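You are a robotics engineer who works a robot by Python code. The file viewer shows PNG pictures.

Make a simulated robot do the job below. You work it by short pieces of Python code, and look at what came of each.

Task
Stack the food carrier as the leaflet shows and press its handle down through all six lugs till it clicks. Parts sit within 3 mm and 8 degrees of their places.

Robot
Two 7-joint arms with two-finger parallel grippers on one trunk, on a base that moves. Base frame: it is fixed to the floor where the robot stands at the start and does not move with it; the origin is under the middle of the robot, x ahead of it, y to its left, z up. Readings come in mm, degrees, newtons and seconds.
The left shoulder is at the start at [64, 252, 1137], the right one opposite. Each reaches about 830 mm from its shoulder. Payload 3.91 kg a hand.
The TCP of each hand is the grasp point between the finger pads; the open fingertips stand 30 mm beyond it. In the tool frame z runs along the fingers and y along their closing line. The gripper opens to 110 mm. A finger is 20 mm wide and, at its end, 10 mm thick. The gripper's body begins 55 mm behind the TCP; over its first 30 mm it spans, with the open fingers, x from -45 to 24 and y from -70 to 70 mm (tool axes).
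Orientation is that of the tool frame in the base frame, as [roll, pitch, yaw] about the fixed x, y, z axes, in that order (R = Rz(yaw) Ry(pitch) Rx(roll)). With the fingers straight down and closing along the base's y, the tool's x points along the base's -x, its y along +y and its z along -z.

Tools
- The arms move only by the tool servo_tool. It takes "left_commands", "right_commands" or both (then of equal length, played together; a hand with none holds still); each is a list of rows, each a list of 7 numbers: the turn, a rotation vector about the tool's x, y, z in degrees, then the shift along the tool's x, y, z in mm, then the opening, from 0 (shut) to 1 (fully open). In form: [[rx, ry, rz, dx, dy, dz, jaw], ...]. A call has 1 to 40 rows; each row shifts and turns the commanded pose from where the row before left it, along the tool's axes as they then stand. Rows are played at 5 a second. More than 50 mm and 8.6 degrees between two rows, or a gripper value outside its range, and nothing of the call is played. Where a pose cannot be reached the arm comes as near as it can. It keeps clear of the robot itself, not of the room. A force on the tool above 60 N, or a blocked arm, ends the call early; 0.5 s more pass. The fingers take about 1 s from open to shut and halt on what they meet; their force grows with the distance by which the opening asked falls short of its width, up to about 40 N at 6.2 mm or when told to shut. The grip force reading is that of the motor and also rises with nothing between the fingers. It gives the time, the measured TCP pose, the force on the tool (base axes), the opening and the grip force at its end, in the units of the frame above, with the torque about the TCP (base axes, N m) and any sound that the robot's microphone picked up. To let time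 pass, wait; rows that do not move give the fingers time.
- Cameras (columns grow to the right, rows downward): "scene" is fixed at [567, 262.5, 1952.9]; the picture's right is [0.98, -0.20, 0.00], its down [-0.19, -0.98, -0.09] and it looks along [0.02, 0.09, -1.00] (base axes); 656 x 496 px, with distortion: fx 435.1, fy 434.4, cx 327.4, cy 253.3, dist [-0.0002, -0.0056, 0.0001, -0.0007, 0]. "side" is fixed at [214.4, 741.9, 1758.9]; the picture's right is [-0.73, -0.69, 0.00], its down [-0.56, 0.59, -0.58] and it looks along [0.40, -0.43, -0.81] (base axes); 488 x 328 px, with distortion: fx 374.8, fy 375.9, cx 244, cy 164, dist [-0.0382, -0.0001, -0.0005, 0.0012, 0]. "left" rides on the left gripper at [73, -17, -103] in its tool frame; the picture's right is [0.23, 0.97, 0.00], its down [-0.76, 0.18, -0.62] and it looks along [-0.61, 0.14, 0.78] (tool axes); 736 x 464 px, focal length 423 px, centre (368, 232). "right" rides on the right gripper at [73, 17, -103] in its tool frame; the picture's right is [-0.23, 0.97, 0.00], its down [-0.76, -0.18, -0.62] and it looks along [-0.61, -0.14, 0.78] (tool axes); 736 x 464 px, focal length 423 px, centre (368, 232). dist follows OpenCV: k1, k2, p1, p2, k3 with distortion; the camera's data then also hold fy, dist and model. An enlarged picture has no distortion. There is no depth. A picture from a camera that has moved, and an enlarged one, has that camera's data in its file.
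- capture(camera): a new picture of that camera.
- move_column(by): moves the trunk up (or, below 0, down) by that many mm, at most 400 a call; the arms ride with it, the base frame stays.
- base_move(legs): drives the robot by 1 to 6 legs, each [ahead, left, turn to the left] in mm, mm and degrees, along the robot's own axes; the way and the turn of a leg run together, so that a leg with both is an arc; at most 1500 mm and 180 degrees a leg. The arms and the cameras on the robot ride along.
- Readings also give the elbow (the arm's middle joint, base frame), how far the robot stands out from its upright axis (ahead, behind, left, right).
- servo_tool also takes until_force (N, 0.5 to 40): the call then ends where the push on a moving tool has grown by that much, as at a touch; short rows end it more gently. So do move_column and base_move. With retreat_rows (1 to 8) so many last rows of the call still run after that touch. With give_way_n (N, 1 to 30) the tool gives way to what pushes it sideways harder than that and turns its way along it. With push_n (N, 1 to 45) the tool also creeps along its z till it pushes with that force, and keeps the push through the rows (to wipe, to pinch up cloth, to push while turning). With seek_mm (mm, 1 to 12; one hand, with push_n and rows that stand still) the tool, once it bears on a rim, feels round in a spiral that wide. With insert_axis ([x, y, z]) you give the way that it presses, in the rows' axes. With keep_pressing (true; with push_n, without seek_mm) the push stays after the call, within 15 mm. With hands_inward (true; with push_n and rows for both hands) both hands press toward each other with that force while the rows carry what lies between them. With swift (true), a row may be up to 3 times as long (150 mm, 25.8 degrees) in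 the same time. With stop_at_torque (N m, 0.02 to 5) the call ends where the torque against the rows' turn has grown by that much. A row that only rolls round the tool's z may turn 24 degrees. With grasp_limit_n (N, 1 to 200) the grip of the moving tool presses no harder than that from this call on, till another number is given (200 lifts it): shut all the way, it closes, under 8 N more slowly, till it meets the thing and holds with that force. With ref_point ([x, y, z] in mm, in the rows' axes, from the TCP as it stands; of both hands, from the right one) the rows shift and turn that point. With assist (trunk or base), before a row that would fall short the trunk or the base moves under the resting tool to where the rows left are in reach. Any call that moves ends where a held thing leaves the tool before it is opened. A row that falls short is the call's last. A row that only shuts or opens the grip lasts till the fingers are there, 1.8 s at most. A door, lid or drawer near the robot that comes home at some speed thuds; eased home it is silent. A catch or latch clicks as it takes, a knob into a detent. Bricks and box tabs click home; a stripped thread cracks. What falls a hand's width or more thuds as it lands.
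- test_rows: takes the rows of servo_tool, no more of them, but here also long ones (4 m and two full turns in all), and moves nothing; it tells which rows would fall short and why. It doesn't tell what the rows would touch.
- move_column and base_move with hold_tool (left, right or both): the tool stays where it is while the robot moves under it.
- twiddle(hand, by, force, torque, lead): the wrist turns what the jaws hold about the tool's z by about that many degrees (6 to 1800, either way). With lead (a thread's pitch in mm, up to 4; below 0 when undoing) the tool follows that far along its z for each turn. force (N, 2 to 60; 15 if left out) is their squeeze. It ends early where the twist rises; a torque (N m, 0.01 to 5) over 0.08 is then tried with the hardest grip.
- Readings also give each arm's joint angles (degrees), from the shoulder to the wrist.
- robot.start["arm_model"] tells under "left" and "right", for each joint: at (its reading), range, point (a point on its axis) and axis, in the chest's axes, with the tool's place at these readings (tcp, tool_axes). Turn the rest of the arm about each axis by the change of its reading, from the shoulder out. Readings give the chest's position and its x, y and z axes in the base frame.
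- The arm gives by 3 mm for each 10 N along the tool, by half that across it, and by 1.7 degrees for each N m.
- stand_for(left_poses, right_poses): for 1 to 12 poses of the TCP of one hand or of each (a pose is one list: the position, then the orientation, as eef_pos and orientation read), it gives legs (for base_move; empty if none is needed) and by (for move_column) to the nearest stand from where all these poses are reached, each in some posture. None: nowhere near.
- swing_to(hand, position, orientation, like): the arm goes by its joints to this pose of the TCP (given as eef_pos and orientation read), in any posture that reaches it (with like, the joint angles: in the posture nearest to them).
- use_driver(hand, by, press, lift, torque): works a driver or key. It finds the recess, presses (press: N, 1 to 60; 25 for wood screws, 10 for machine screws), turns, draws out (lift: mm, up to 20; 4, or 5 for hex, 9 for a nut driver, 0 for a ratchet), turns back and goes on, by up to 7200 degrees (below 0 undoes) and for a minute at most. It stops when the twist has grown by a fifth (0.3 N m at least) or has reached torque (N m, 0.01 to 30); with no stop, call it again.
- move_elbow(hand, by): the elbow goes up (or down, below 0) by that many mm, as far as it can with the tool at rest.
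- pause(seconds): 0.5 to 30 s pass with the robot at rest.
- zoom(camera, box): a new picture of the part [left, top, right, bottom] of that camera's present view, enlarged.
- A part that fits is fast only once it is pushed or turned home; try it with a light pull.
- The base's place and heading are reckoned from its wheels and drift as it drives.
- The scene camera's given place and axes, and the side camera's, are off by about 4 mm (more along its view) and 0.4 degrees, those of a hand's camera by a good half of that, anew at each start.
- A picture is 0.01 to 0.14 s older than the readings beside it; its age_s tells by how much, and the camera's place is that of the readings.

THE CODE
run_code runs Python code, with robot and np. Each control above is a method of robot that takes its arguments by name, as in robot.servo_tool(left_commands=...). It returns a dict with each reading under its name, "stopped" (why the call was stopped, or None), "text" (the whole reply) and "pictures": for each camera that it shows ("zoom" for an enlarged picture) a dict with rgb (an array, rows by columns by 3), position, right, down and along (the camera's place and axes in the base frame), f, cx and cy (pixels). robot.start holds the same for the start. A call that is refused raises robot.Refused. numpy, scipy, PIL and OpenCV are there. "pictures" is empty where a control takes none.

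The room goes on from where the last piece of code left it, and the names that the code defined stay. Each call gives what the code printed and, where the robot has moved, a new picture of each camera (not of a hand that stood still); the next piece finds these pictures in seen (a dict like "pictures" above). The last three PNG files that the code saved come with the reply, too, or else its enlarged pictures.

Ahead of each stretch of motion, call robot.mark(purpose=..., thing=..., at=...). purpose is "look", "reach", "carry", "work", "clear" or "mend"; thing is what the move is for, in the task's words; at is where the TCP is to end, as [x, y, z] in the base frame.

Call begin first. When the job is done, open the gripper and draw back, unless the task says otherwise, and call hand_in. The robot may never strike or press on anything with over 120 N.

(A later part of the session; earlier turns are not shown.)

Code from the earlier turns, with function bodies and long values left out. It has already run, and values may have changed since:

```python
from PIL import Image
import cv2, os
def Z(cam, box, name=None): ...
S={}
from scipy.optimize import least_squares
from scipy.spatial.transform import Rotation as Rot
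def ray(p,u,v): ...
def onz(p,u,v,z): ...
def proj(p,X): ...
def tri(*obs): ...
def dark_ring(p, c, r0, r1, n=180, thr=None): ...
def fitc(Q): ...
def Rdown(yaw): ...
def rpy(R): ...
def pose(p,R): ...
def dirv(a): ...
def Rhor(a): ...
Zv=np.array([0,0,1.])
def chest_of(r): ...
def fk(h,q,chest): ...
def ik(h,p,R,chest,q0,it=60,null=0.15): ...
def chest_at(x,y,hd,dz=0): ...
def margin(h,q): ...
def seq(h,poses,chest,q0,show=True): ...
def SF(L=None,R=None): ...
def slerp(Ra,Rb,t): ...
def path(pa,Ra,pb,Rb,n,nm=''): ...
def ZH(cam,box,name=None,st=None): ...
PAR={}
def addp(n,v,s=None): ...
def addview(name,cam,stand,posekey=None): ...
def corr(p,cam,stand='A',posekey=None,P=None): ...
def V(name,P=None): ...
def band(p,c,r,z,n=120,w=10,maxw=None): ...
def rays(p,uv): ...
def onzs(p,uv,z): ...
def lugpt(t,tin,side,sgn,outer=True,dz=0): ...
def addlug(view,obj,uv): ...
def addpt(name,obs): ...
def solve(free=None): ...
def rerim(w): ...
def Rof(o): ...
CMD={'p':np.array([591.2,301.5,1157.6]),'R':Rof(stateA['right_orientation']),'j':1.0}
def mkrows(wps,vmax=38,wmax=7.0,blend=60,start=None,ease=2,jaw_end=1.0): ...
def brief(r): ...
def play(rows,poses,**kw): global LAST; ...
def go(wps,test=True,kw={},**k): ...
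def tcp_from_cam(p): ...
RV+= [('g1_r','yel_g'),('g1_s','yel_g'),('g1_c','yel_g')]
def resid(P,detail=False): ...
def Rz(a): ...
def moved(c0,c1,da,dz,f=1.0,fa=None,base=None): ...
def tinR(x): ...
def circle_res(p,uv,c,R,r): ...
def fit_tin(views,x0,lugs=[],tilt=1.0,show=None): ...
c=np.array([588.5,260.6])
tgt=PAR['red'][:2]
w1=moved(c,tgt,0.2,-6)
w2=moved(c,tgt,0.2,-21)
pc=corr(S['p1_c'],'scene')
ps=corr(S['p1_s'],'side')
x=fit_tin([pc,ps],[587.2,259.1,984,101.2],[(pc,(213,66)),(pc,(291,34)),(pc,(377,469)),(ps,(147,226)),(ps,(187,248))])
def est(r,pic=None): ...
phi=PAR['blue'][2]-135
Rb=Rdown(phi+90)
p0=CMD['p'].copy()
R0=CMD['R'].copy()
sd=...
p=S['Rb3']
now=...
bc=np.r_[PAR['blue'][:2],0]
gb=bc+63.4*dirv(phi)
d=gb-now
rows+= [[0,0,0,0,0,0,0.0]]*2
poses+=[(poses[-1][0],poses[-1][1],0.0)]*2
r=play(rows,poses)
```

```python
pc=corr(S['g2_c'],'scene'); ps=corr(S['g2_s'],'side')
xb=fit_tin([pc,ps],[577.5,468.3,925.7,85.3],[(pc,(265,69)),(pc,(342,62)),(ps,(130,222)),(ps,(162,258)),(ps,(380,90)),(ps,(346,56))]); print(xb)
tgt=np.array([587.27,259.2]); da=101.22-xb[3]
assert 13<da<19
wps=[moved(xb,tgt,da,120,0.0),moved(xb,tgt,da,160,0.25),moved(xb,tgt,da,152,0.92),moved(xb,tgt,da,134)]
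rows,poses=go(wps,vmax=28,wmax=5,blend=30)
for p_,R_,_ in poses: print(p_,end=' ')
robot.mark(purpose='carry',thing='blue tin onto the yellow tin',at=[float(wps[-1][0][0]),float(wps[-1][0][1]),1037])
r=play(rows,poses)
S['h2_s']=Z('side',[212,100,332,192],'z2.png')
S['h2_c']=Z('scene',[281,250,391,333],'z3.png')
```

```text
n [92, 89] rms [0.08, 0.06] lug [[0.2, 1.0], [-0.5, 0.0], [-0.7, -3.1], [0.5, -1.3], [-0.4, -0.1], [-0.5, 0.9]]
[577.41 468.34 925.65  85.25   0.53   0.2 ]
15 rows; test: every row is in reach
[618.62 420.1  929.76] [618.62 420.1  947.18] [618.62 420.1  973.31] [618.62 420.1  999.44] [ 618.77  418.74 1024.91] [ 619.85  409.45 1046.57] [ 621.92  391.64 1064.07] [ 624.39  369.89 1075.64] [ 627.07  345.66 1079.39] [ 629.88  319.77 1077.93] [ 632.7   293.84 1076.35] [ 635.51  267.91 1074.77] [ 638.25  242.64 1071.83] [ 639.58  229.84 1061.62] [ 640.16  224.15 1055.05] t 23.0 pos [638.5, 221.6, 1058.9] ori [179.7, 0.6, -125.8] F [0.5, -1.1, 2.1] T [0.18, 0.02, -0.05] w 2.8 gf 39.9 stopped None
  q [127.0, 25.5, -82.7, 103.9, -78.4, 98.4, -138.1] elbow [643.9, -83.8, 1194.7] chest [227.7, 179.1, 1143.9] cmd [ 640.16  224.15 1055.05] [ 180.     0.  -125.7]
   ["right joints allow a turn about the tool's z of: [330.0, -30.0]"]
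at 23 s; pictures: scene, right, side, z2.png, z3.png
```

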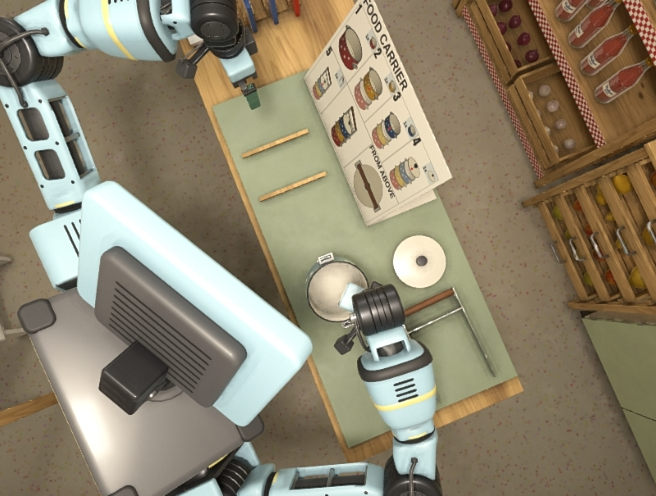

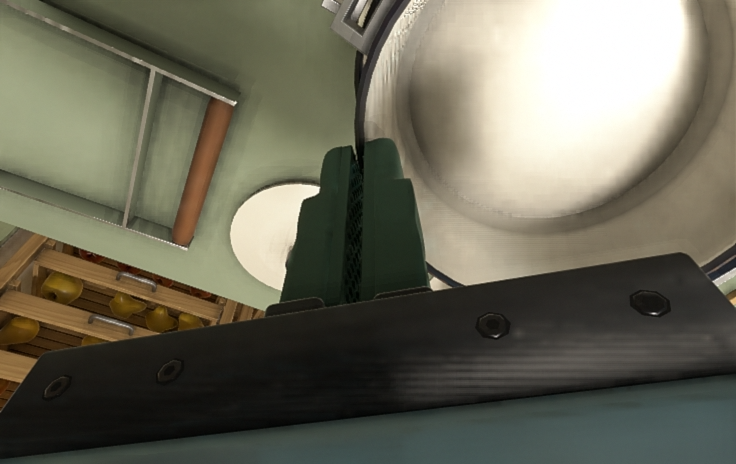

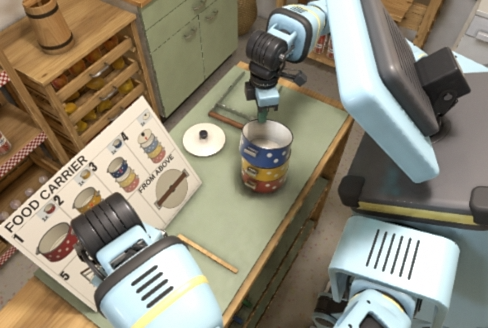

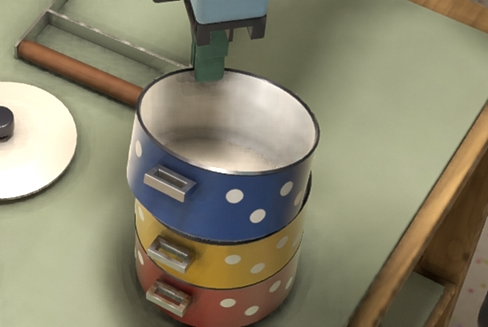

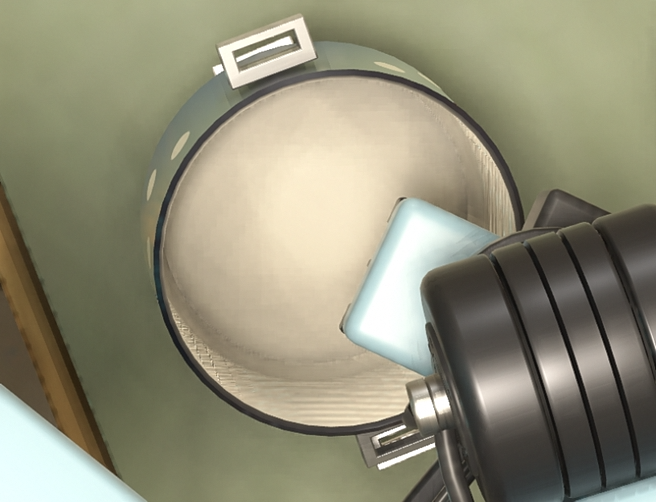

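```python
S['h2_r']=Z('right',[280,0,520,200],'z1.png')
S['h2_s2']=Z('side',[225,130,306,200],'z2.png')
pc=corr(S['h2_c'],'scene'); ps=corr(S['h2_s'],'side')
uvc=np.array([(340,72),(250,95),(190,150),(160,230),(165,310),(200,380),(270,425),(330,433),(420,88),(480,130),(517,200)],float)
uvs=np.array([(137,110),(150,85),(180,72),(240,74),(290,92),(317,130),(305,158),(250,172),(200,166),(160,145)],float)
def ff(x): return np.r_[circle_res(pc,uvc,x[:3],tinR(np.r_[x[:3],0,x[3:]]),63.8),circle_res(ps,uvs,x[:3],tinR(np.r_[x[:3],0,x[3:]]),63.8)]
o=least_squares(ff,[588,258,1050,15,0]); print(o.x,o.fun)
print(r['text'])
print(robot.pause.__doc__)
```

```text
[ 587.34  258.14 1044.93   16.09    5.85] [ 0.3   1.16  0.73 -0.65 -0.69  1.14  1.35  0.8   0.31  1.13  1.33  0.06
  0.27  0.38 -1.44  0.95 -0.17  1.13 -0.5   0.63 -0.76]
time: 23.0
left_eef_pos: [479.0, 707.4, 1141.6]
left_orientation: [-180.0, 0.0, -163.7]
left_force: [-0.4, -0.2, 0.2]
left_torque: [0.01, -0.04, 0.01]
left_grip_width: 110.2
left_grasp_force: 0.1
left_joint angles: [10.7, 122.1, 26.5, 99.4, 121.4, -91.6, 21.9]
left_elbow: [169.7, 711.4, 1308.8]
right_eef_pos: [638.5, 221.6, 1058.9]
right_orientation: [179.7, 0.6, -125.8]
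right_force: [0.5, -1.1, 2.1]
right_torque: [0.18, 0.02, -0.05]
right_grip_width: 2.8
right_grasp_force: 39.9
right_joint angles: [127.0, 25.5, -82.7, 103.9, -78.4, 98.4, -138.1]
right_elbow: [643.9, -83.8, 1194.7]
right joints allow a turn about the tool's z of: [330.0, -30.0]
trunk travel left (down, up): [-397.0, 117.0]
robot x, y, heading: [182.0, 165.9, 16.4]
stands out: [508.0, 291.0, 604.0, 431.0]
chest position: [227.7, 179.1, 1143.9]
chest axes: [[0.8558, 0.2499, -0.4529], [-0.2802, 0.9599, 0.0002], [0.4348, 0.1268, 0.8916]]
None
at 23 s; pictures: z1.png, z2.png
```

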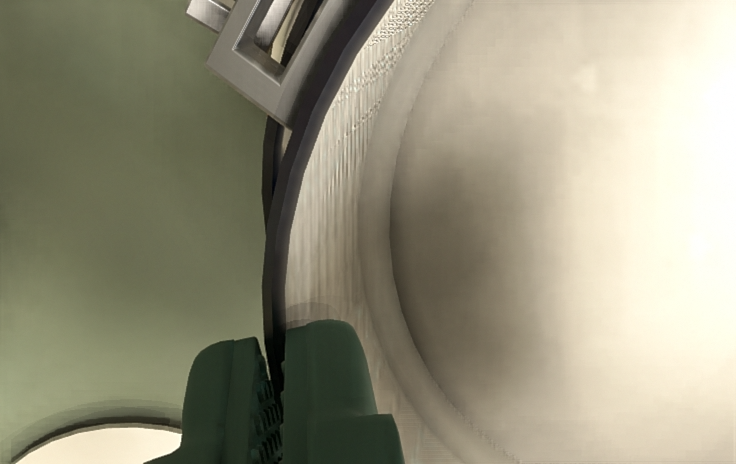

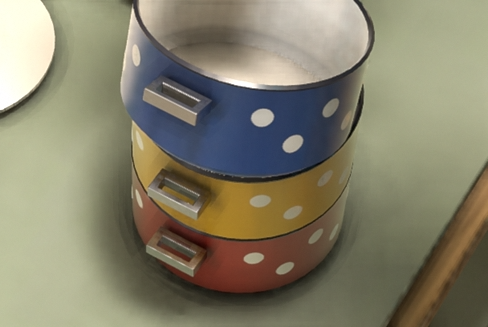

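```python
def band3(p,c,R,r,n=120,w=8):
    # same as band, for a tilted circle: express the camera in the circle's frame
    q=dict(p); q['position']=R.T@(p['position']-c)
    for k in('right','down','along'): q[k]=R.T@p[k]
    return band(q,(0,0),r,0.0,n=n,w=w)
def fit_tin(views,x0,lugs=[],tilt=1.0):
    x0=np.array(x0,float); x=np.r_[x0,0,0][:6].astype(float); T=PAR['tin']; xi=x.copy()
    def LP(x,s,g,o): return x[:3]+tinR(x)@np.array([s*(T[3] if o else T[5]),s*g*T[4],T[2]-T[1]])
    keys=[(s,g,o) for s in(1,-1) for g in(1,-1) for o in(True,False)]
    LL=[(p,np.array(uv,float),min(keys,key=lambda k:np.linalg.norm(proj(p,LP(x,*k))[0]-uv))) for p,uv in lugs]
    for w in (9,4):
        B=[(p,band3(p,x[:3],tinR(x),T[0],w=w)) for p in views]; B=[b for b in B if len(b[1])>3]
        def f(x):
            return np.concatenate([circle_res(p,uv,x[:3],tinR(x),T[0])/0.3 for p,uv in B]+[(proj(p,LP(x,*k))[0]-uv)/0.7 for p,uv,k in LL]+[(x[4:]-xi[4:])/tilt,[(x[3]-xi[3])/5]])
        x=least_squares(f,x,loss='soft_l1').x
    print('n',[len(uv) for p,uv in B],'rms',[round(float(np.median(abs(circle_res(p,uv,x[:3],tinR(x),T[0])))),2) for p,uv in B],'lug',[np.round(proj(p,LP(x,*k))[0]-uv,1).tolist() for p,uv,k in LL])
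    return x
xb2=fit_tin([pc,ps],[587.3,258.1,1044.9,101,16.1,5.85],[(pc,(217,44)),(pc,(301,15)),(pc,(232,88)),(pc,(316,58))],tilt=10); print(xb2)
def overlay(p,items,name,scale=2):
    im=cv2.resize(p['rgb'],None,fx=scale,fy=scale,interpolation=cv2.INTER_CUBIC)
    for X,col in items:
        for u,v in proj(p,X):
            if abs(u)<5000 and abs(v)<5000: cv2.circle(im,(int((u+.5)*scale*8),int((v+.5)*scale*8)),12,col,-1,cv2.LINE_AA,3)
    Image.fromarray(im).save(name)
def tinpts(x,n=60):
    x=np.r_[x,0,0][:6]; T=PAR['tin']; a=np.linspace(0,2*np.pi,n,endpoint=False)
    P=[np.c_[T[0]*np.cos(a),T[0]*np.sin(a),0*a],np.array([[s*rr,g*T[4],T[2]-T[1]] for s in(1,-1) for g in(1,-1) for rr in(T[3],T[5])])]
    return np.vstack(P)@tinR(x).T+x[:3]
ps2=corr(S['h2_s2'],'side')
overlay(ps2,[(tinpts([*PAR['red'][:2],925.7,101.2]),(0,255,0)),(tinpts([587.3,259.2,983.8,101.25]),(0,255,255)),(tinpts(xb2),(255,0,255))],'z1.png')
pr=corr(seen['right'],'right'); Rt=Rof(r['right_orientation']); tcp=seen['right']['position']-Rt@np.array([73,17,-103]); print(tcp)
tips=np.array([[x_,y_,z_] for x_ in(10,) for y_ in(-1.4,1.4) for z_ in(30,20,10,0)])@Rt.T+tcp
prz=corr(S['h2_r'],'right')
overlay(prz,[(tinpts(xb2,180),(255,0,255)),(tips,(255,255,0)),(tinpts([587.3,259.2,983.8,101.25]),(0,255,255))],'z2.png',1)
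Q=(tinpts(xb2,360)[:360]-tcp)@Rt; print(Q[(abs(Q[:,0])<11)&(abs(Q[:,1])<20)][::3])
S['h2_s3']=Z('side',[235,100,285,134],'z3.png')
```

```text
n [94, 72] rms [0.2, 0.28] lug [[0.4, 4.3], [0.9, 2.2], [-0.2, 0.6], [-0.0, -0.5]]
[ 587.74  257.93 1044.44   99.16   15.43    4.68]
[ 639.78  222.05 1058.28]
[[10.33  1.78 29.34]
 [ 7.06  1.29 28.91]
 [ 3.76  0.97 28.44]
 [ 0.46  0.83 27.94]
 [-2.83  0.85 27.39]
 [-6.12  1.04 26.81]
 [-9.38  1.41 26.19]]
at 23 s; pictures: z1.png, z2.png, z3.png
```

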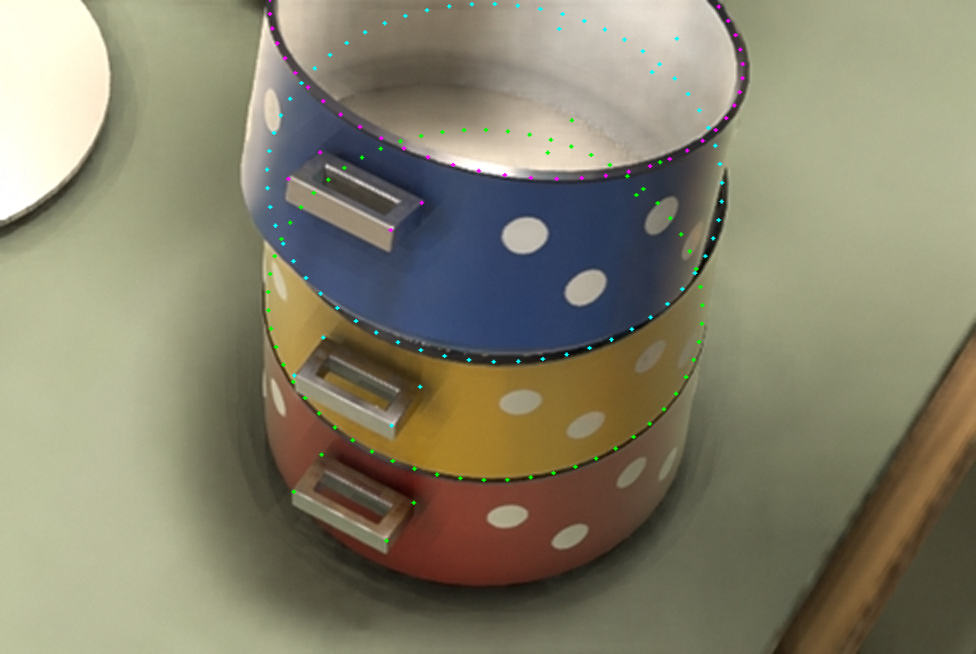

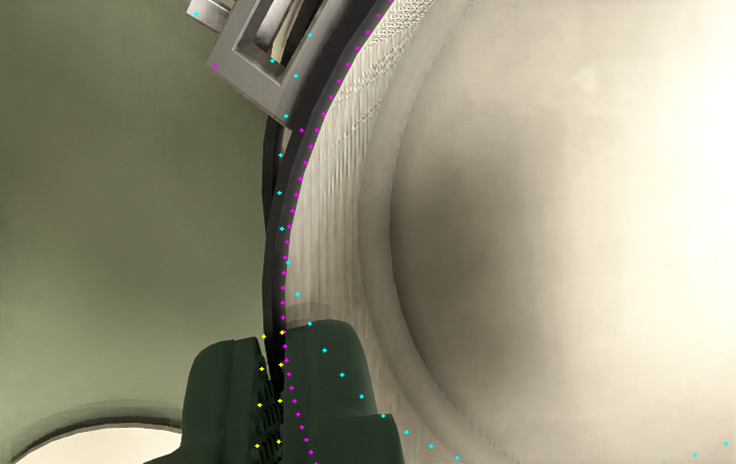

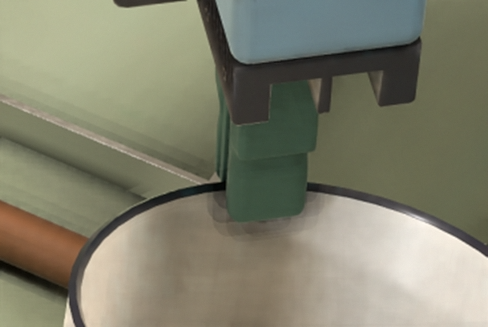

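```python
tcp=est(r,seen['right']); Rt=Rof(r['right_orientation'])
Rn=tinR(xb2); pin_t=np.array([-2,0,27.5]); Pp=tcp+Rt@pin_t
pt=Rn.T@(Pp-xb2[:3]); print('pinch in tin',pt,np.hypot(*pt[:2]))
ct=np.array([587.3,259.2,1045.0]); Rtt=Rz(101.2)
rad=Rtt@np.r_[pt[:2],0]; rad/=np.linalg.norm(rad)
Pt=ct+rad*(np.hypot(*pt[:2])+0.6)+Zv*pt[2]
Rrig=Rtt@Rn.T@Rt
yv=Rrig[:,1].copy(); yv[2]=0; yv/=np.linalg.norm(yv); xv=Rrig[:,0]-yv*(Rrig[:,0]@yv); xv/=np.linalg.norm(xv)
Rnew=np.c_[xv,yv,np.cross(xv,yv)]
print('radial',-rad,'tool y',yv,'turn in tool',np.degrees(Rot.from_matrix(Rt.T@Rnew).as_rotvec()),'pinch shift',Pt-Pp)
tcp_new=Pt-Rnew@pin_t; print(tcp_new-tcp)
rows,poses=go([(tcp_new,Rnew,0.0)],start={'p':tcp,'R':Rt,'j':0.0},vmax=6,wmax=3.5,ease=1); print(np.array(rows))
```

```text
est [array([ 638.5,  221.6, 1058.9]), array([ 640.36,  222.53, 1057.3 ]), array([ 639.78,  222.05, 1058.28])]
pinch in tin [-43.86 -47.21   0.07] 64.4421652614914
radial [-0.85  0.53 -0.  ] tool y [-0.84  0.54  0.  ] turn in tool [ 0.53  9.72 -3.07] pinch shift [ 1.87  1.02 14.39]
[ 4.38  4.97 14.38]
4 rows; test: every row is in reach
[[ 0.09  1.62 -0.51 -1.12 -0.1  -2.39  0.  ]
 [ 0.18  3.24 -1.02 -2.11 -0.22 -4.83  0.  ]
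 [ 0.18  3.24 -1.02 -1.83 -0.27 -4.94  0.  ]
 [ 0.09  1.62 -0.51 -0.77 -0.16 -2.52  0.  ]]
at 23 s; pictures: scene, side
```

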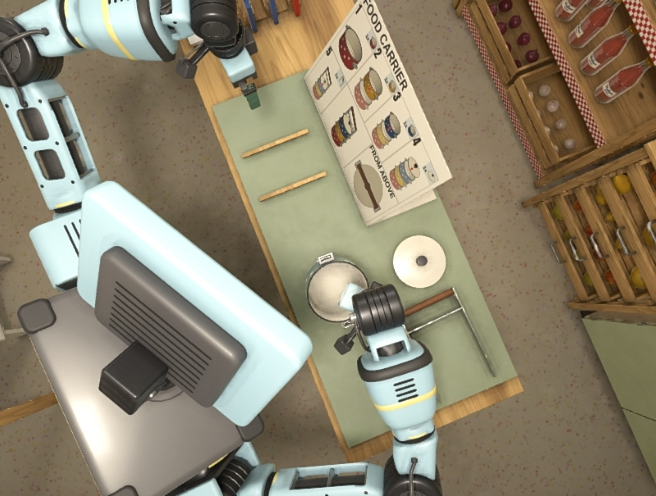

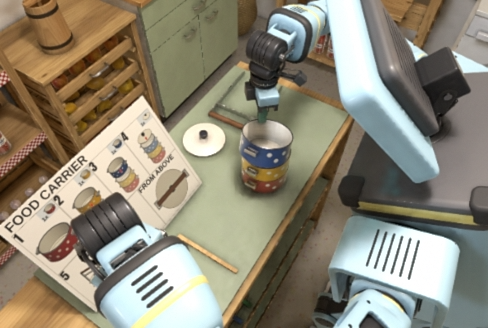

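```python
tcp_new=tcp_new+Zv*1.0
rows,poses=mkrows([(tcp_new,Rnew,0.0)],start={'p':tcp,'R':Rt,'j':0.0},vmax=6,wmax=3.5,ease=1)
robot.mark(purpose='mend',thing='blue tin, slipped and tilted on the yellow tin',at=[float(v) for v in tcp_new])
r=play(rows,poses)
S['m_r']=Z('right',[280,0,520,200],'z1.png')
S['m_s']=Z('side',[212,100,332,192],'z2.png')
S['m_c']=Z('scene',[281,250,391,333],'z3.png')
pc=corr(S['m_c'],'scene'); ps=corr(S['m_s'],'side')
x=fit_tin([pc,ps],[587.3,259.2,1044,101.2],tilt=5); print(x)
```

```text
t 24.3 pos [644.1, 226.4, 1070.0] ori [-179.6, -9.4, -122.4] F [0.4, -0.6, -0.8] T [-0.06, -0.02, 0.02] w 2.3 gf 40.0 stopped None
  q [131.8, 19.6, -87.8, 93.8, -70.4, 104.1, -145.1] elbow [639.5, -49.1, 1218.2] chest [227.0, 178.0, 1142.4] cmd [ 643.93  227.03 1073.54] [ 180.     -9.12 -122.7 ]
   ["right joints allow a turn about the tool's z of: [340.0, -30.0]"]
n [94, 73] rms [0.18, 0.23] lug []
[ 586.84  258.13 1044.5   101.2     2.6     1.31]
at 24 s; pictures: scene, right, side, z1.png, z2.png, z3.png
```

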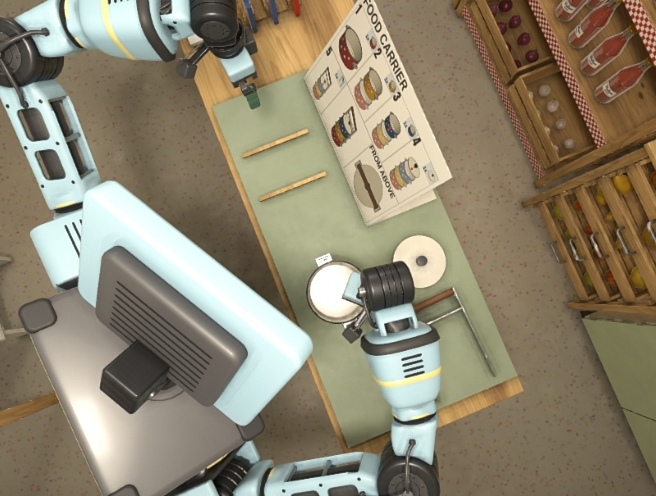

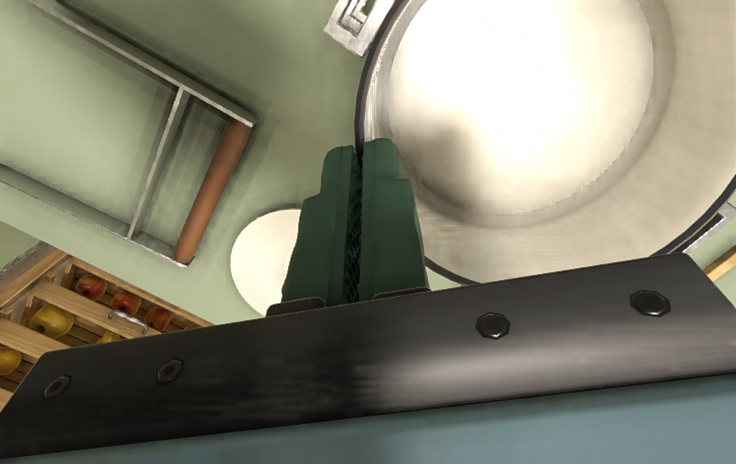

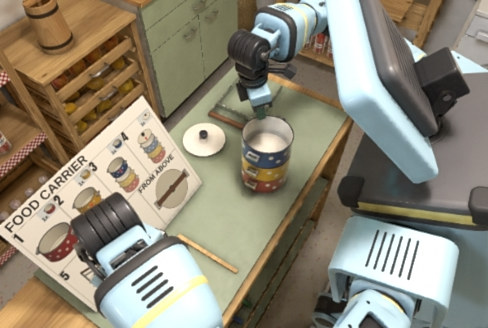

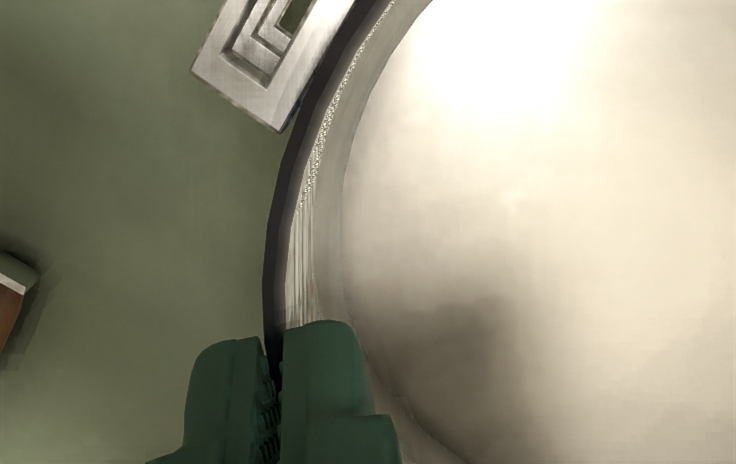

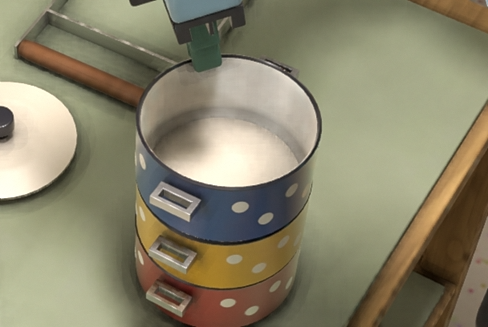

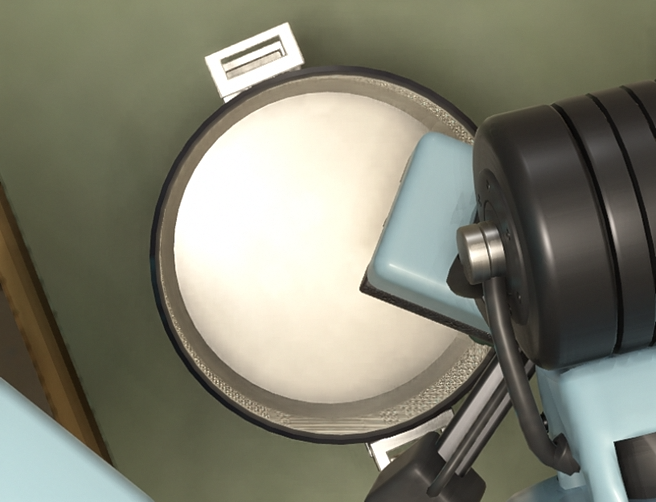

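```python
x=fit_tin([pc,ps],x,[(pc,(205,57)),(pc,(288,23)),(pc,(381,472)),(ps,(150,196)),(ps,(188,215))],tilt=5); print(x)
tcp=est(r,seen['right']); Rt=Rof(r['right_orientation']); pin_t=np.array([-2,0,27.5]); Pp=tcp+Rt@pin_t
Rnew=Rz(np.clip(101.2-x[3],-2,2))@Rt@Rot.from_euler('y',1.4,degrees=True).as_matrix()
tcp_new=Pp+np.array([1.4,0.6,3.5])-Rnew@pin_t
rows,poses=mkrows([(tcp_new,Rnew,0.0)],start={'p':tcp,'R':Rt,'j':0.0},vmax=2,wmax=1,ease=0)
r=play(rows,poses)
S['m_s']=Z('side',[212,100,332,192],'z2.png')
S['m_c']=Z('scene',[281,250,391,333],'z3.png')
pc=corr(S['m_c'],'scene'); ps=corr(S['m_s'],'side')
x=fit_tin([pc,ps],[587.3,259.2,1044,101.2],tilt=5); print(x)
```

```text
n [92, 74] rms [0.21, 0.24] lug [[0.9, -0.1], [-0.6, -0.1], [3.3, 12.4], [-1.4, -0.5], [0.0, -0.6]]
[ 586.81  258.14 1044.4   101.76    2.49    1.23]
est [array([ 644.1,  226.4, 1070. ]), array([ 643.22,  227.04, 1069.41]), array([ 643.15,  228.23, 1069.98])]
t 25.3 pos [645.3, 230.3, 1073.0] ori [-179.5, -11.0, -123.0] F [-1.0, 1.0, -2.3] T [0.02, 0.0, 0.04] w 2.3 gf 40.3 stopped None
  q [135.8, 18.5, -91.9, 91.8, -66.8, 102.9, -146.5] elbow [633.7, -46.3, 1233.4] chest [227.1, 177.6, 1140.3] cmd [ 645.27  228.37 1073.23] [-179.6   -10.8  -122.97]
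   ["right joints allow a turn about the tool's z of: [340.0, -30.0]"]
n [99, 76] rms [0.27, 0.22] lug []
[ 587.8   259.1  1043.1   101.2    -1.45   -1.45]
at 25 s; pictures: scene, right, side, z2.png, z3.png
```

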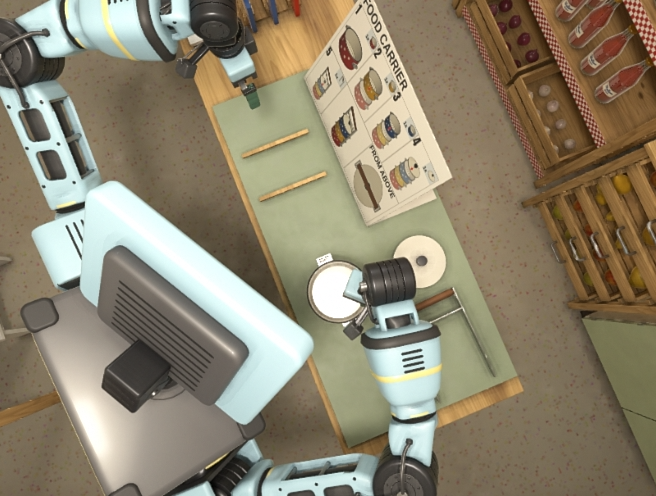

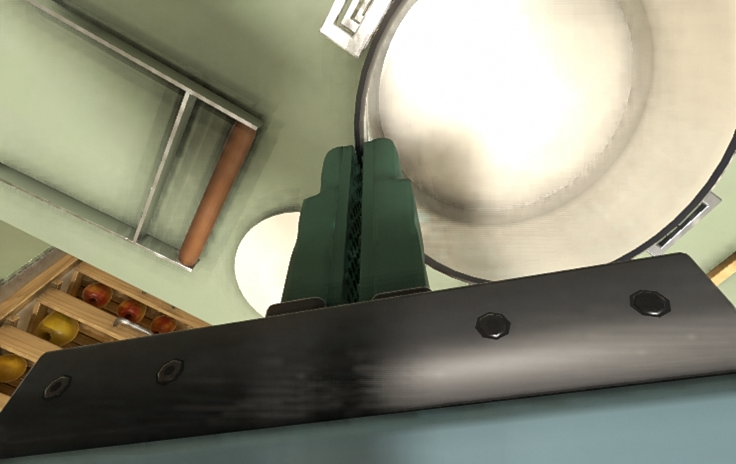

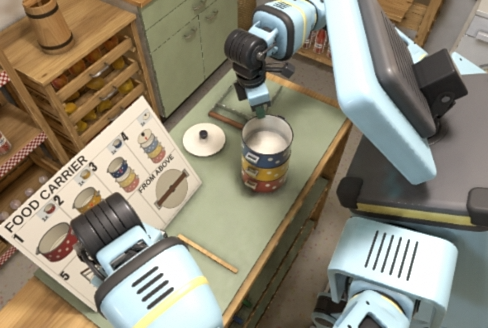

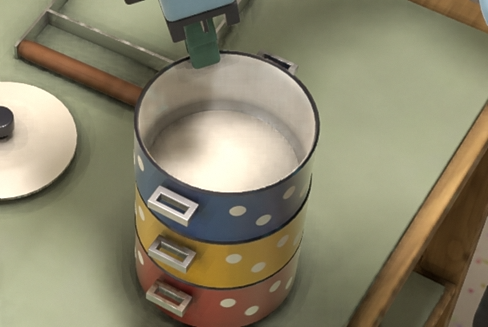

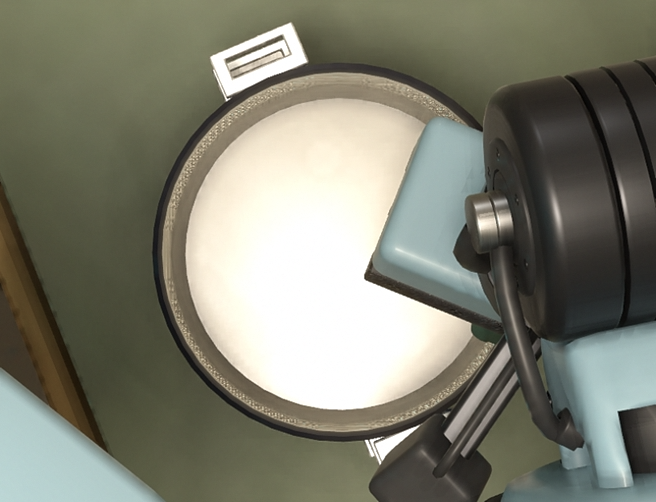

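```python
x=fit_tin([pc,ps],x,[(pc,(210,56)),(pc,(293,22)),(ps,(148,201)),(ps,(187,221))],tilt=5); print(x)
tcp=est(r,seen['right']); Rt=Rof(r['right_orientation']); Pp=tcp+Rt@pin_t
Rnew=Rz(np.clip(101.2-x[3],-1,1))@Rt
tcp_new=Pp+np.array([-0.5,0,-3.8])-Rnew@pin_t
rows,poses=mkrows([(tcp_new,Rnew,0.0)],start={'p':tcp,'R':Rt,'j':0.0},vmax=2,wmax=1,ease=0)
r=play(rows,poses)
S['m_s']=Z('side',[212,100,332,192],'z2.png')
S['m_c']=Z('scene',[281,250,391,333],'z3.png')
pc=corr(S['m_c'],'scene'); ps=corr(S['m_s'],'side')
x=fit_tin([pc,ps],[587.3,259.2,1042,101.2],tilt=5); print(x)
```

```text
n [100, 76] rms [0.24, 0.22] lug [[0.5, 0.9], [-1.7, 1.0], [-1.3, -0.4], [-1.2, -0.7]]
[ 587.8   259.12 1043.12  101.75   -1.4    -1.44]
est [array([ 645.3,  230.3, 1073. ]), array([ 644.28,  227.89, 1074.16]), array([ 644.15,  230.59, 1073.31])]
t 26.0 pos [644.9, 230.6, 1070.3] ori [-179.7, -11.1, -123.7] F [0.2, -1.2, -1.1] T [0.01, -0.02, -0.01] w 2.3 gf 40.2 stopped None
  q [135.4, 18.5, -92.0, 91.7, -66.8, 102.7, -145.9] elbow [633.9, -43.0, 1229.0] chest [227.2, 177.5, 1140.4] cmd [ 644.11  229.58 1069.69] [-179.5   -11.   -123.55]
   ["right joints allow a turn about the tool's z of: [340.0, -30.0]"]
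n [97, 76] rms [0.21, 0.22] lug []
[ 588.71  260.31 1041.96  101.2    -0.78    0.09]
at 26 s; pictures: scene, right, side, z2.png, z3.png
```

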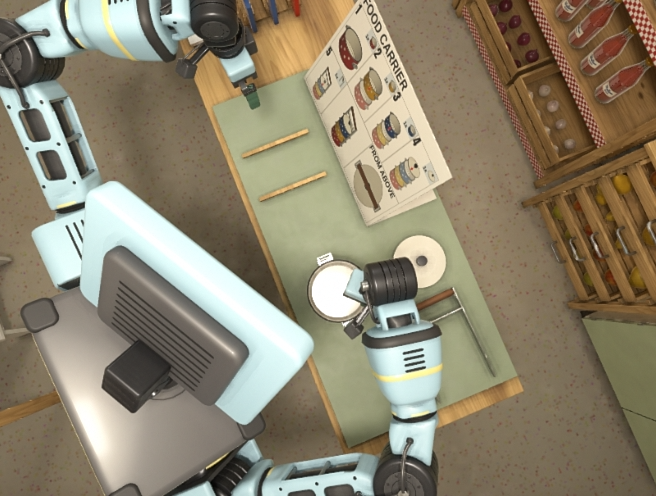

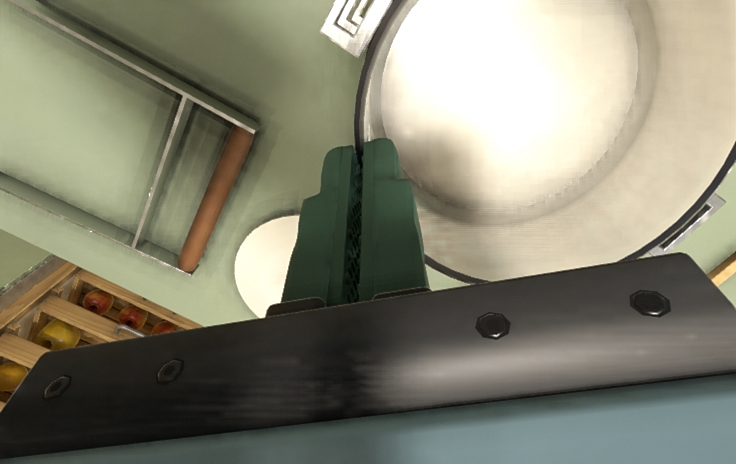

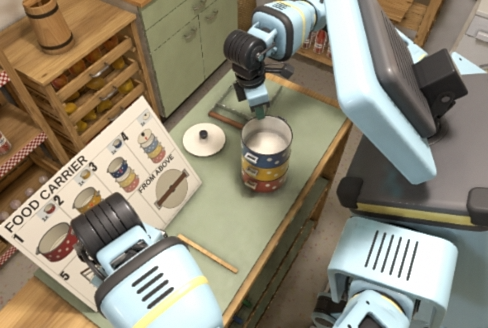

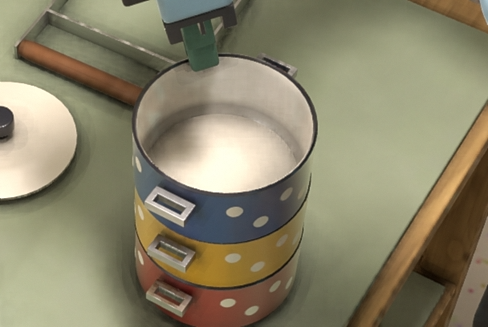

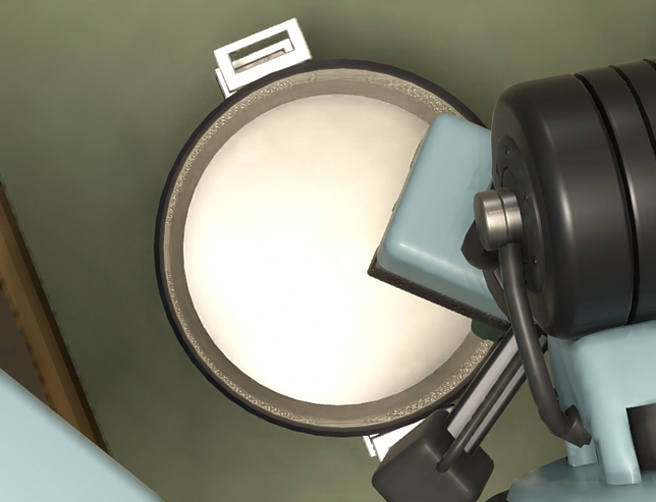

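```python
S['m_s2']=Z('side',[232,148,282,198],'z1.png')
S['m_r']=Z('right',[300,0,420,76],'z2.png')
S['m_c2']=Z('scene',[300,243,355,285],'z3.png')
x=fit_tin([pc,ps],x,[(pc,(213,52)),(pc,(296,18)),(ps,(145,202)),(ps,(184,222))],tilt=5); print(x)
its=[(tinpts([*PAR['red'][:2],925.7,101.2]),(0,255,0)),(tinpts([587.3,259.2,983.8,101.25]),(0,255,255)),(tinpts(x),(255,0,255))]
overlay(corr(S['m_s2'],'side'),its,'z1.png')
overlay(corr(S['m_r'],'right'),its,'z2.png',1)
overlay(corr(S['m_c2'],'scene'),its,'z3.png',1)
```

```text
n [97, 76] rms [0.21, 0.24] lug [[-0.1, -0.1], [-2.0, 0.8], [-0.9, -0.9], [-1.1, -1.5]]
[ 588.71  260.32 1041.87  101.3    -0.86    0.  ]
at 26 s; pictures: z1.png, z2.png, z3.png
```

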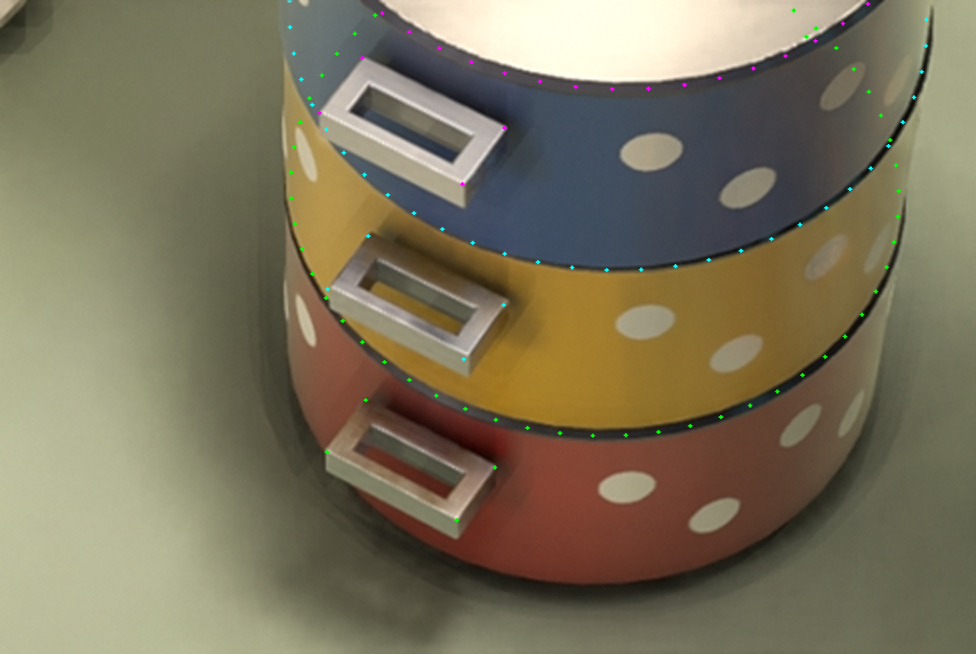

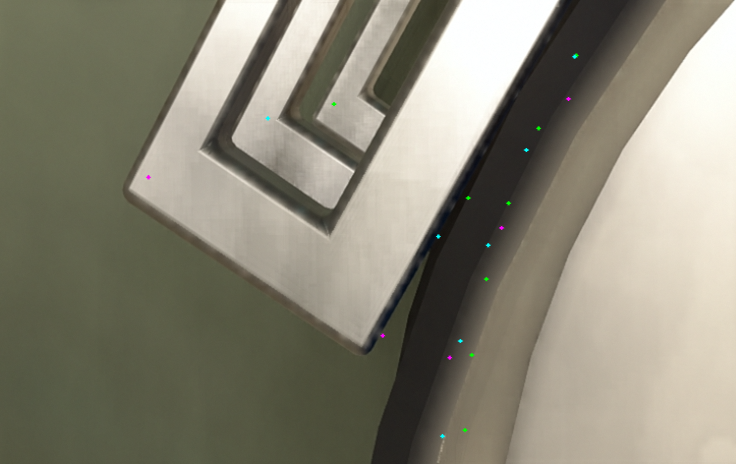

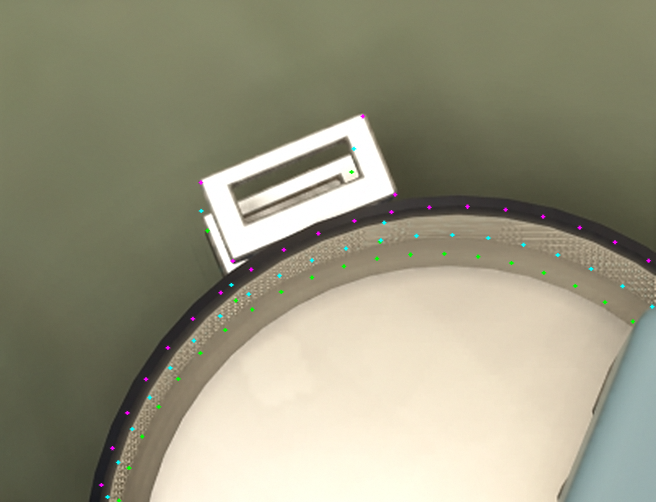

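```python
addpt('knob',[('Rlid2',(150,338))]); sd=solve()
print(PAR['knob'],PAR['red'],PAR['tin'])
kc=PAR['knob']
def circ(c,r,z,n=40):
    a=np.linspace(0,2*np.pi,n,endpoint=False); return np.c_[c[0]+r*np.cos(a),c[1]+r*np.sin(a),np.full(n,z)]
its=[(circ(kc,12.8,kc[2],20),(255,0,0)),(circ(kc,12.8,kc[2]-14,20),(0,255,0)),(circ(kc,9,kc[2]-22,20),(0,0,255)),(circ(kc,65.3,871),(255,0,255))]
overlay(V('Rlid2'),its,'z1.png',2); overlay(V('Rlid'),its,'z2.png',2); overlay(V('lid'),its,'z3.png',1)
```

```text
[804.54 292.06 901.08] [587.22 259.2  101.2 ] [ 63.81 925.63 914.2   80.94  15.53  65.87]
at 26 s; pictures: z1.png, z2.png, z3.png
```

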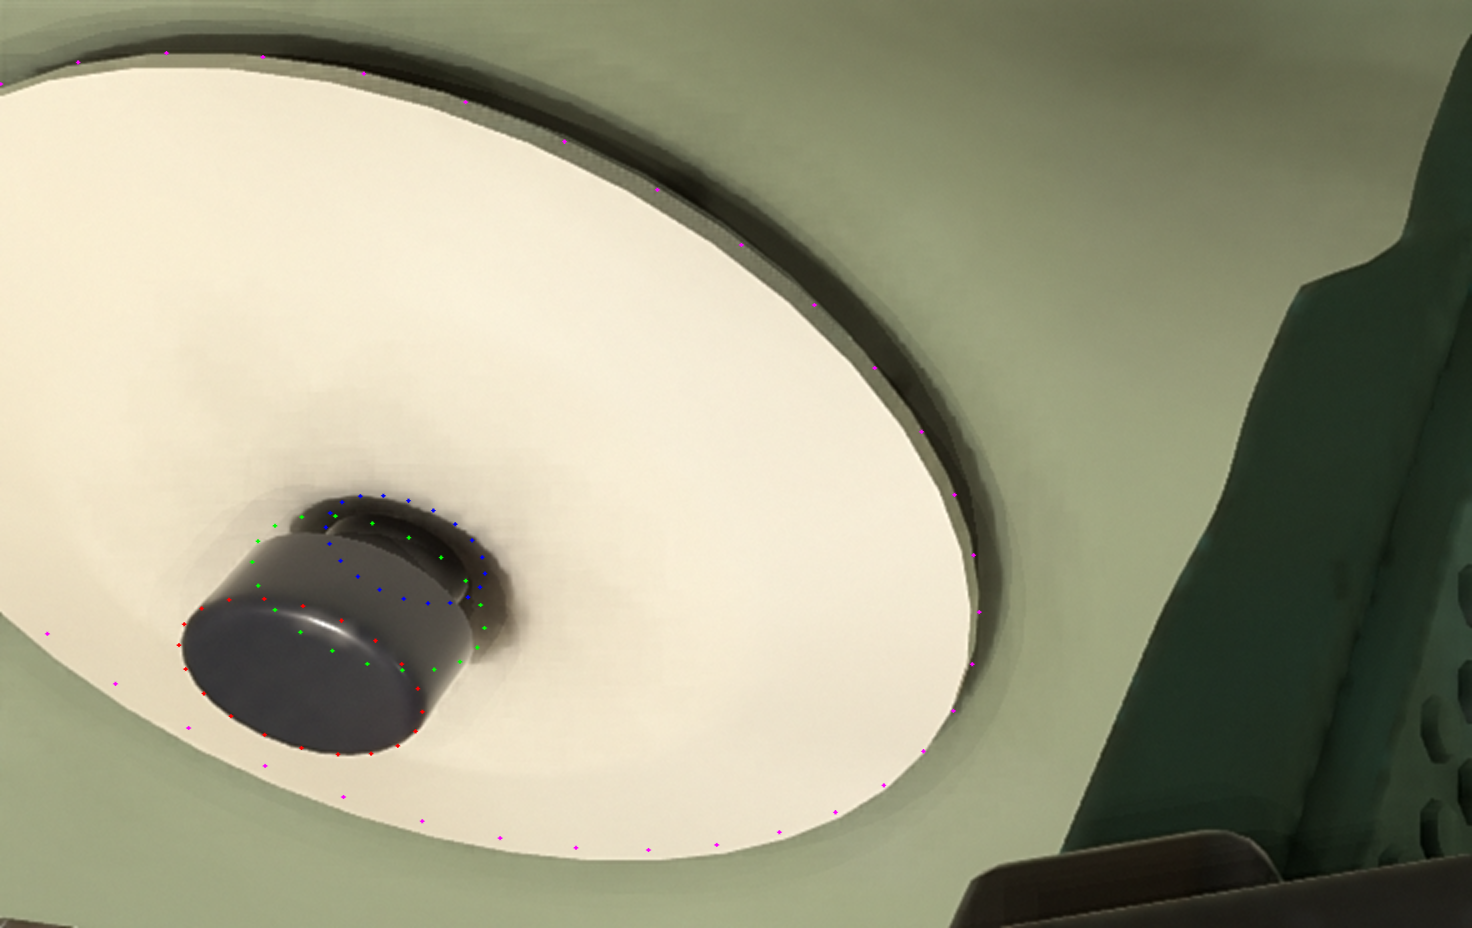

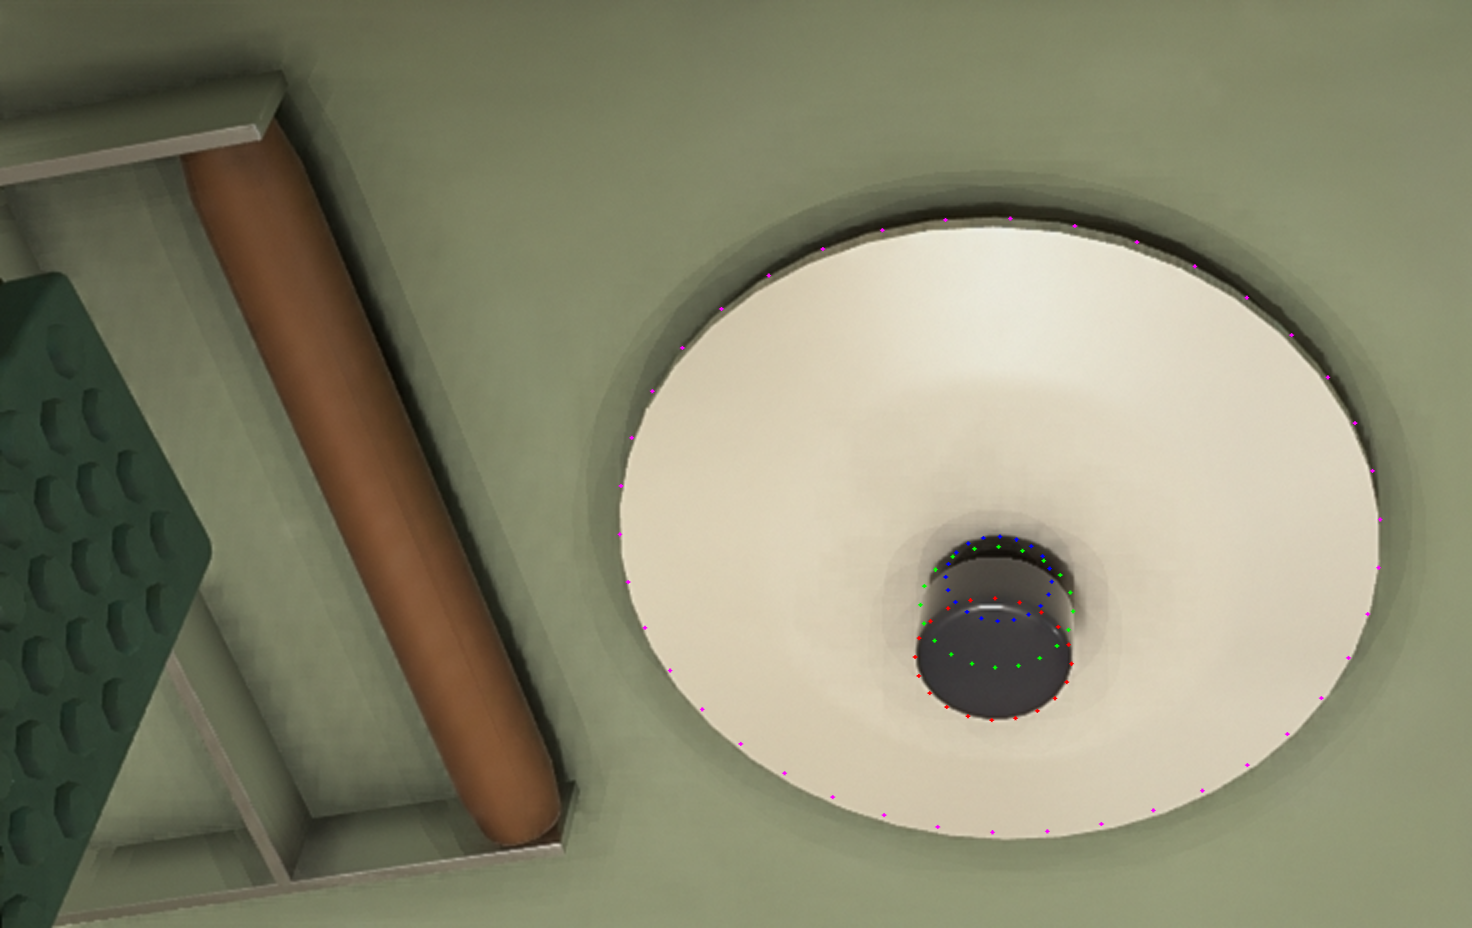

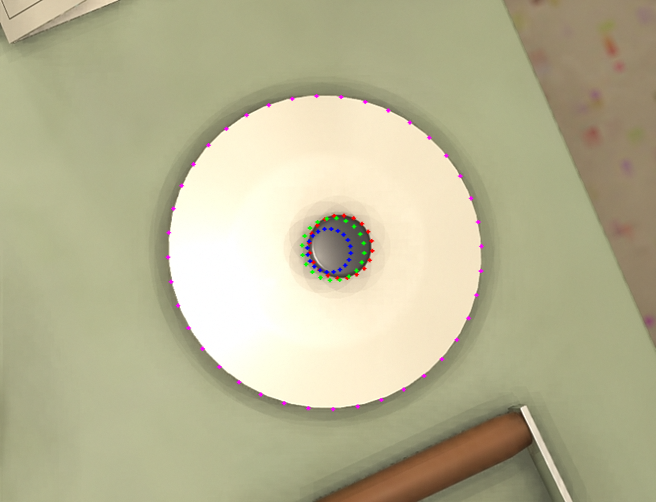

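```python
tcp=est(r,seen['right']); Rt=Rof(r['right_orientation']); CMD.update(p=tcp,R=Rt,j=0.0)
p1=tcp+np.array([-1.2,-0.6,-0.8])
rows,poses=mkrows([(p1,Rt,0.0)],vmax=2,ease=0)
rows+=[[0,0,0,0,0,0,0.0],[0,0,0,0,0,0,0.15]]; poses+=[(p1,Rt,0.0),(p1,Rt,0.15)]
robot.mark(purpose='clear',thing='blue tin',at=[float(p1[0]),float(p1[1]),1105])
r=play(rows,poses)
k0=np.r_[PAR['knob'][:2],0]
robot.mark(purpose='reach',thing='lid knob',at=[float(k0[0]),float(k0[1]),916])
rows,poses=go([(p1+Zv*38,slerp(Rt,Rdown(32),0.15),0.25),(k0+np.array([-35,-12,1075]),Rdown(34),0.5),(k0+Zv*1000,Rdown(32),0.5),(k0+Zv*955,Rdown(32),0.5)],vmax=32,blend=35)
r=play(rows,poses)
S['k_r']=Z('right',[230,0,530,190],'z1.png')
S['k_s']=Z('side',[212,100,332,192],'z2.png')
S['k_c']=Z('scene',[281,250,391,333],'z3.png')
pc=corr(S['k_c'],'scene'); ps=corr(S['k_s'],'side')
x=fit_tin([pc,ps],[587.3,259.2,1042,101.2],tilt=5); print(x)
```

```text
est [array([ 644.9,  230.6, 1070.3]), array([ 644.56,  228.11, 1071.  ]), array([ 645.54,  230.08, 1070.66])]
t 26.9 pos [644.6, 231.1, 1070.5] ori [-179.7, -11.0, -123.7] F [-0.2, -0.6, 0.1] T [0.0, -0.02, -0.03] w 16.4 gf 0.0 stopped None
  q [135.4, 18.6, -92.0, 92.2, -66.9, 102.4, -145.4] elbow [634.6, -44.4, 1231.2] chest [227.1, 177.6, 1140.4] cmd [ 643.8   229.   1069.86] [-179.7  -11.1 -123.7]
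   ["right joints allow a turn about the tool's z of: [340.0, -30.0]"]
12 rows; test: every row is in reach
t 29.8 pos [803.3, 291.4, 955.6] ori [-179.7, 0.1, -148.2] F [0.1, 0.6, 0.6] T [0.02, -0.02, 0.0] w 55.3 gf 0.1 stopped None
  q [122.0, 5.5, -97.9, 52.3, -81.9, 87.2, -149.3] elbow [635.7, 31.0, 1157.9] chest [226.8, 179.4, 1142.9] cmd [804.54 292.06 955.  ] [ 180.    0. -148.]
   ["right joints allow a turn about the tool's z of: [330.0, -20.0]"]
n [117, 76] rms [0.15, 0.22] lug []
[ 590.26  258.01 1041.37  101.2    -0.02    0.15]
at 30 s; pictures: scene, right, side, z1.png, z2.png, z3.png
```

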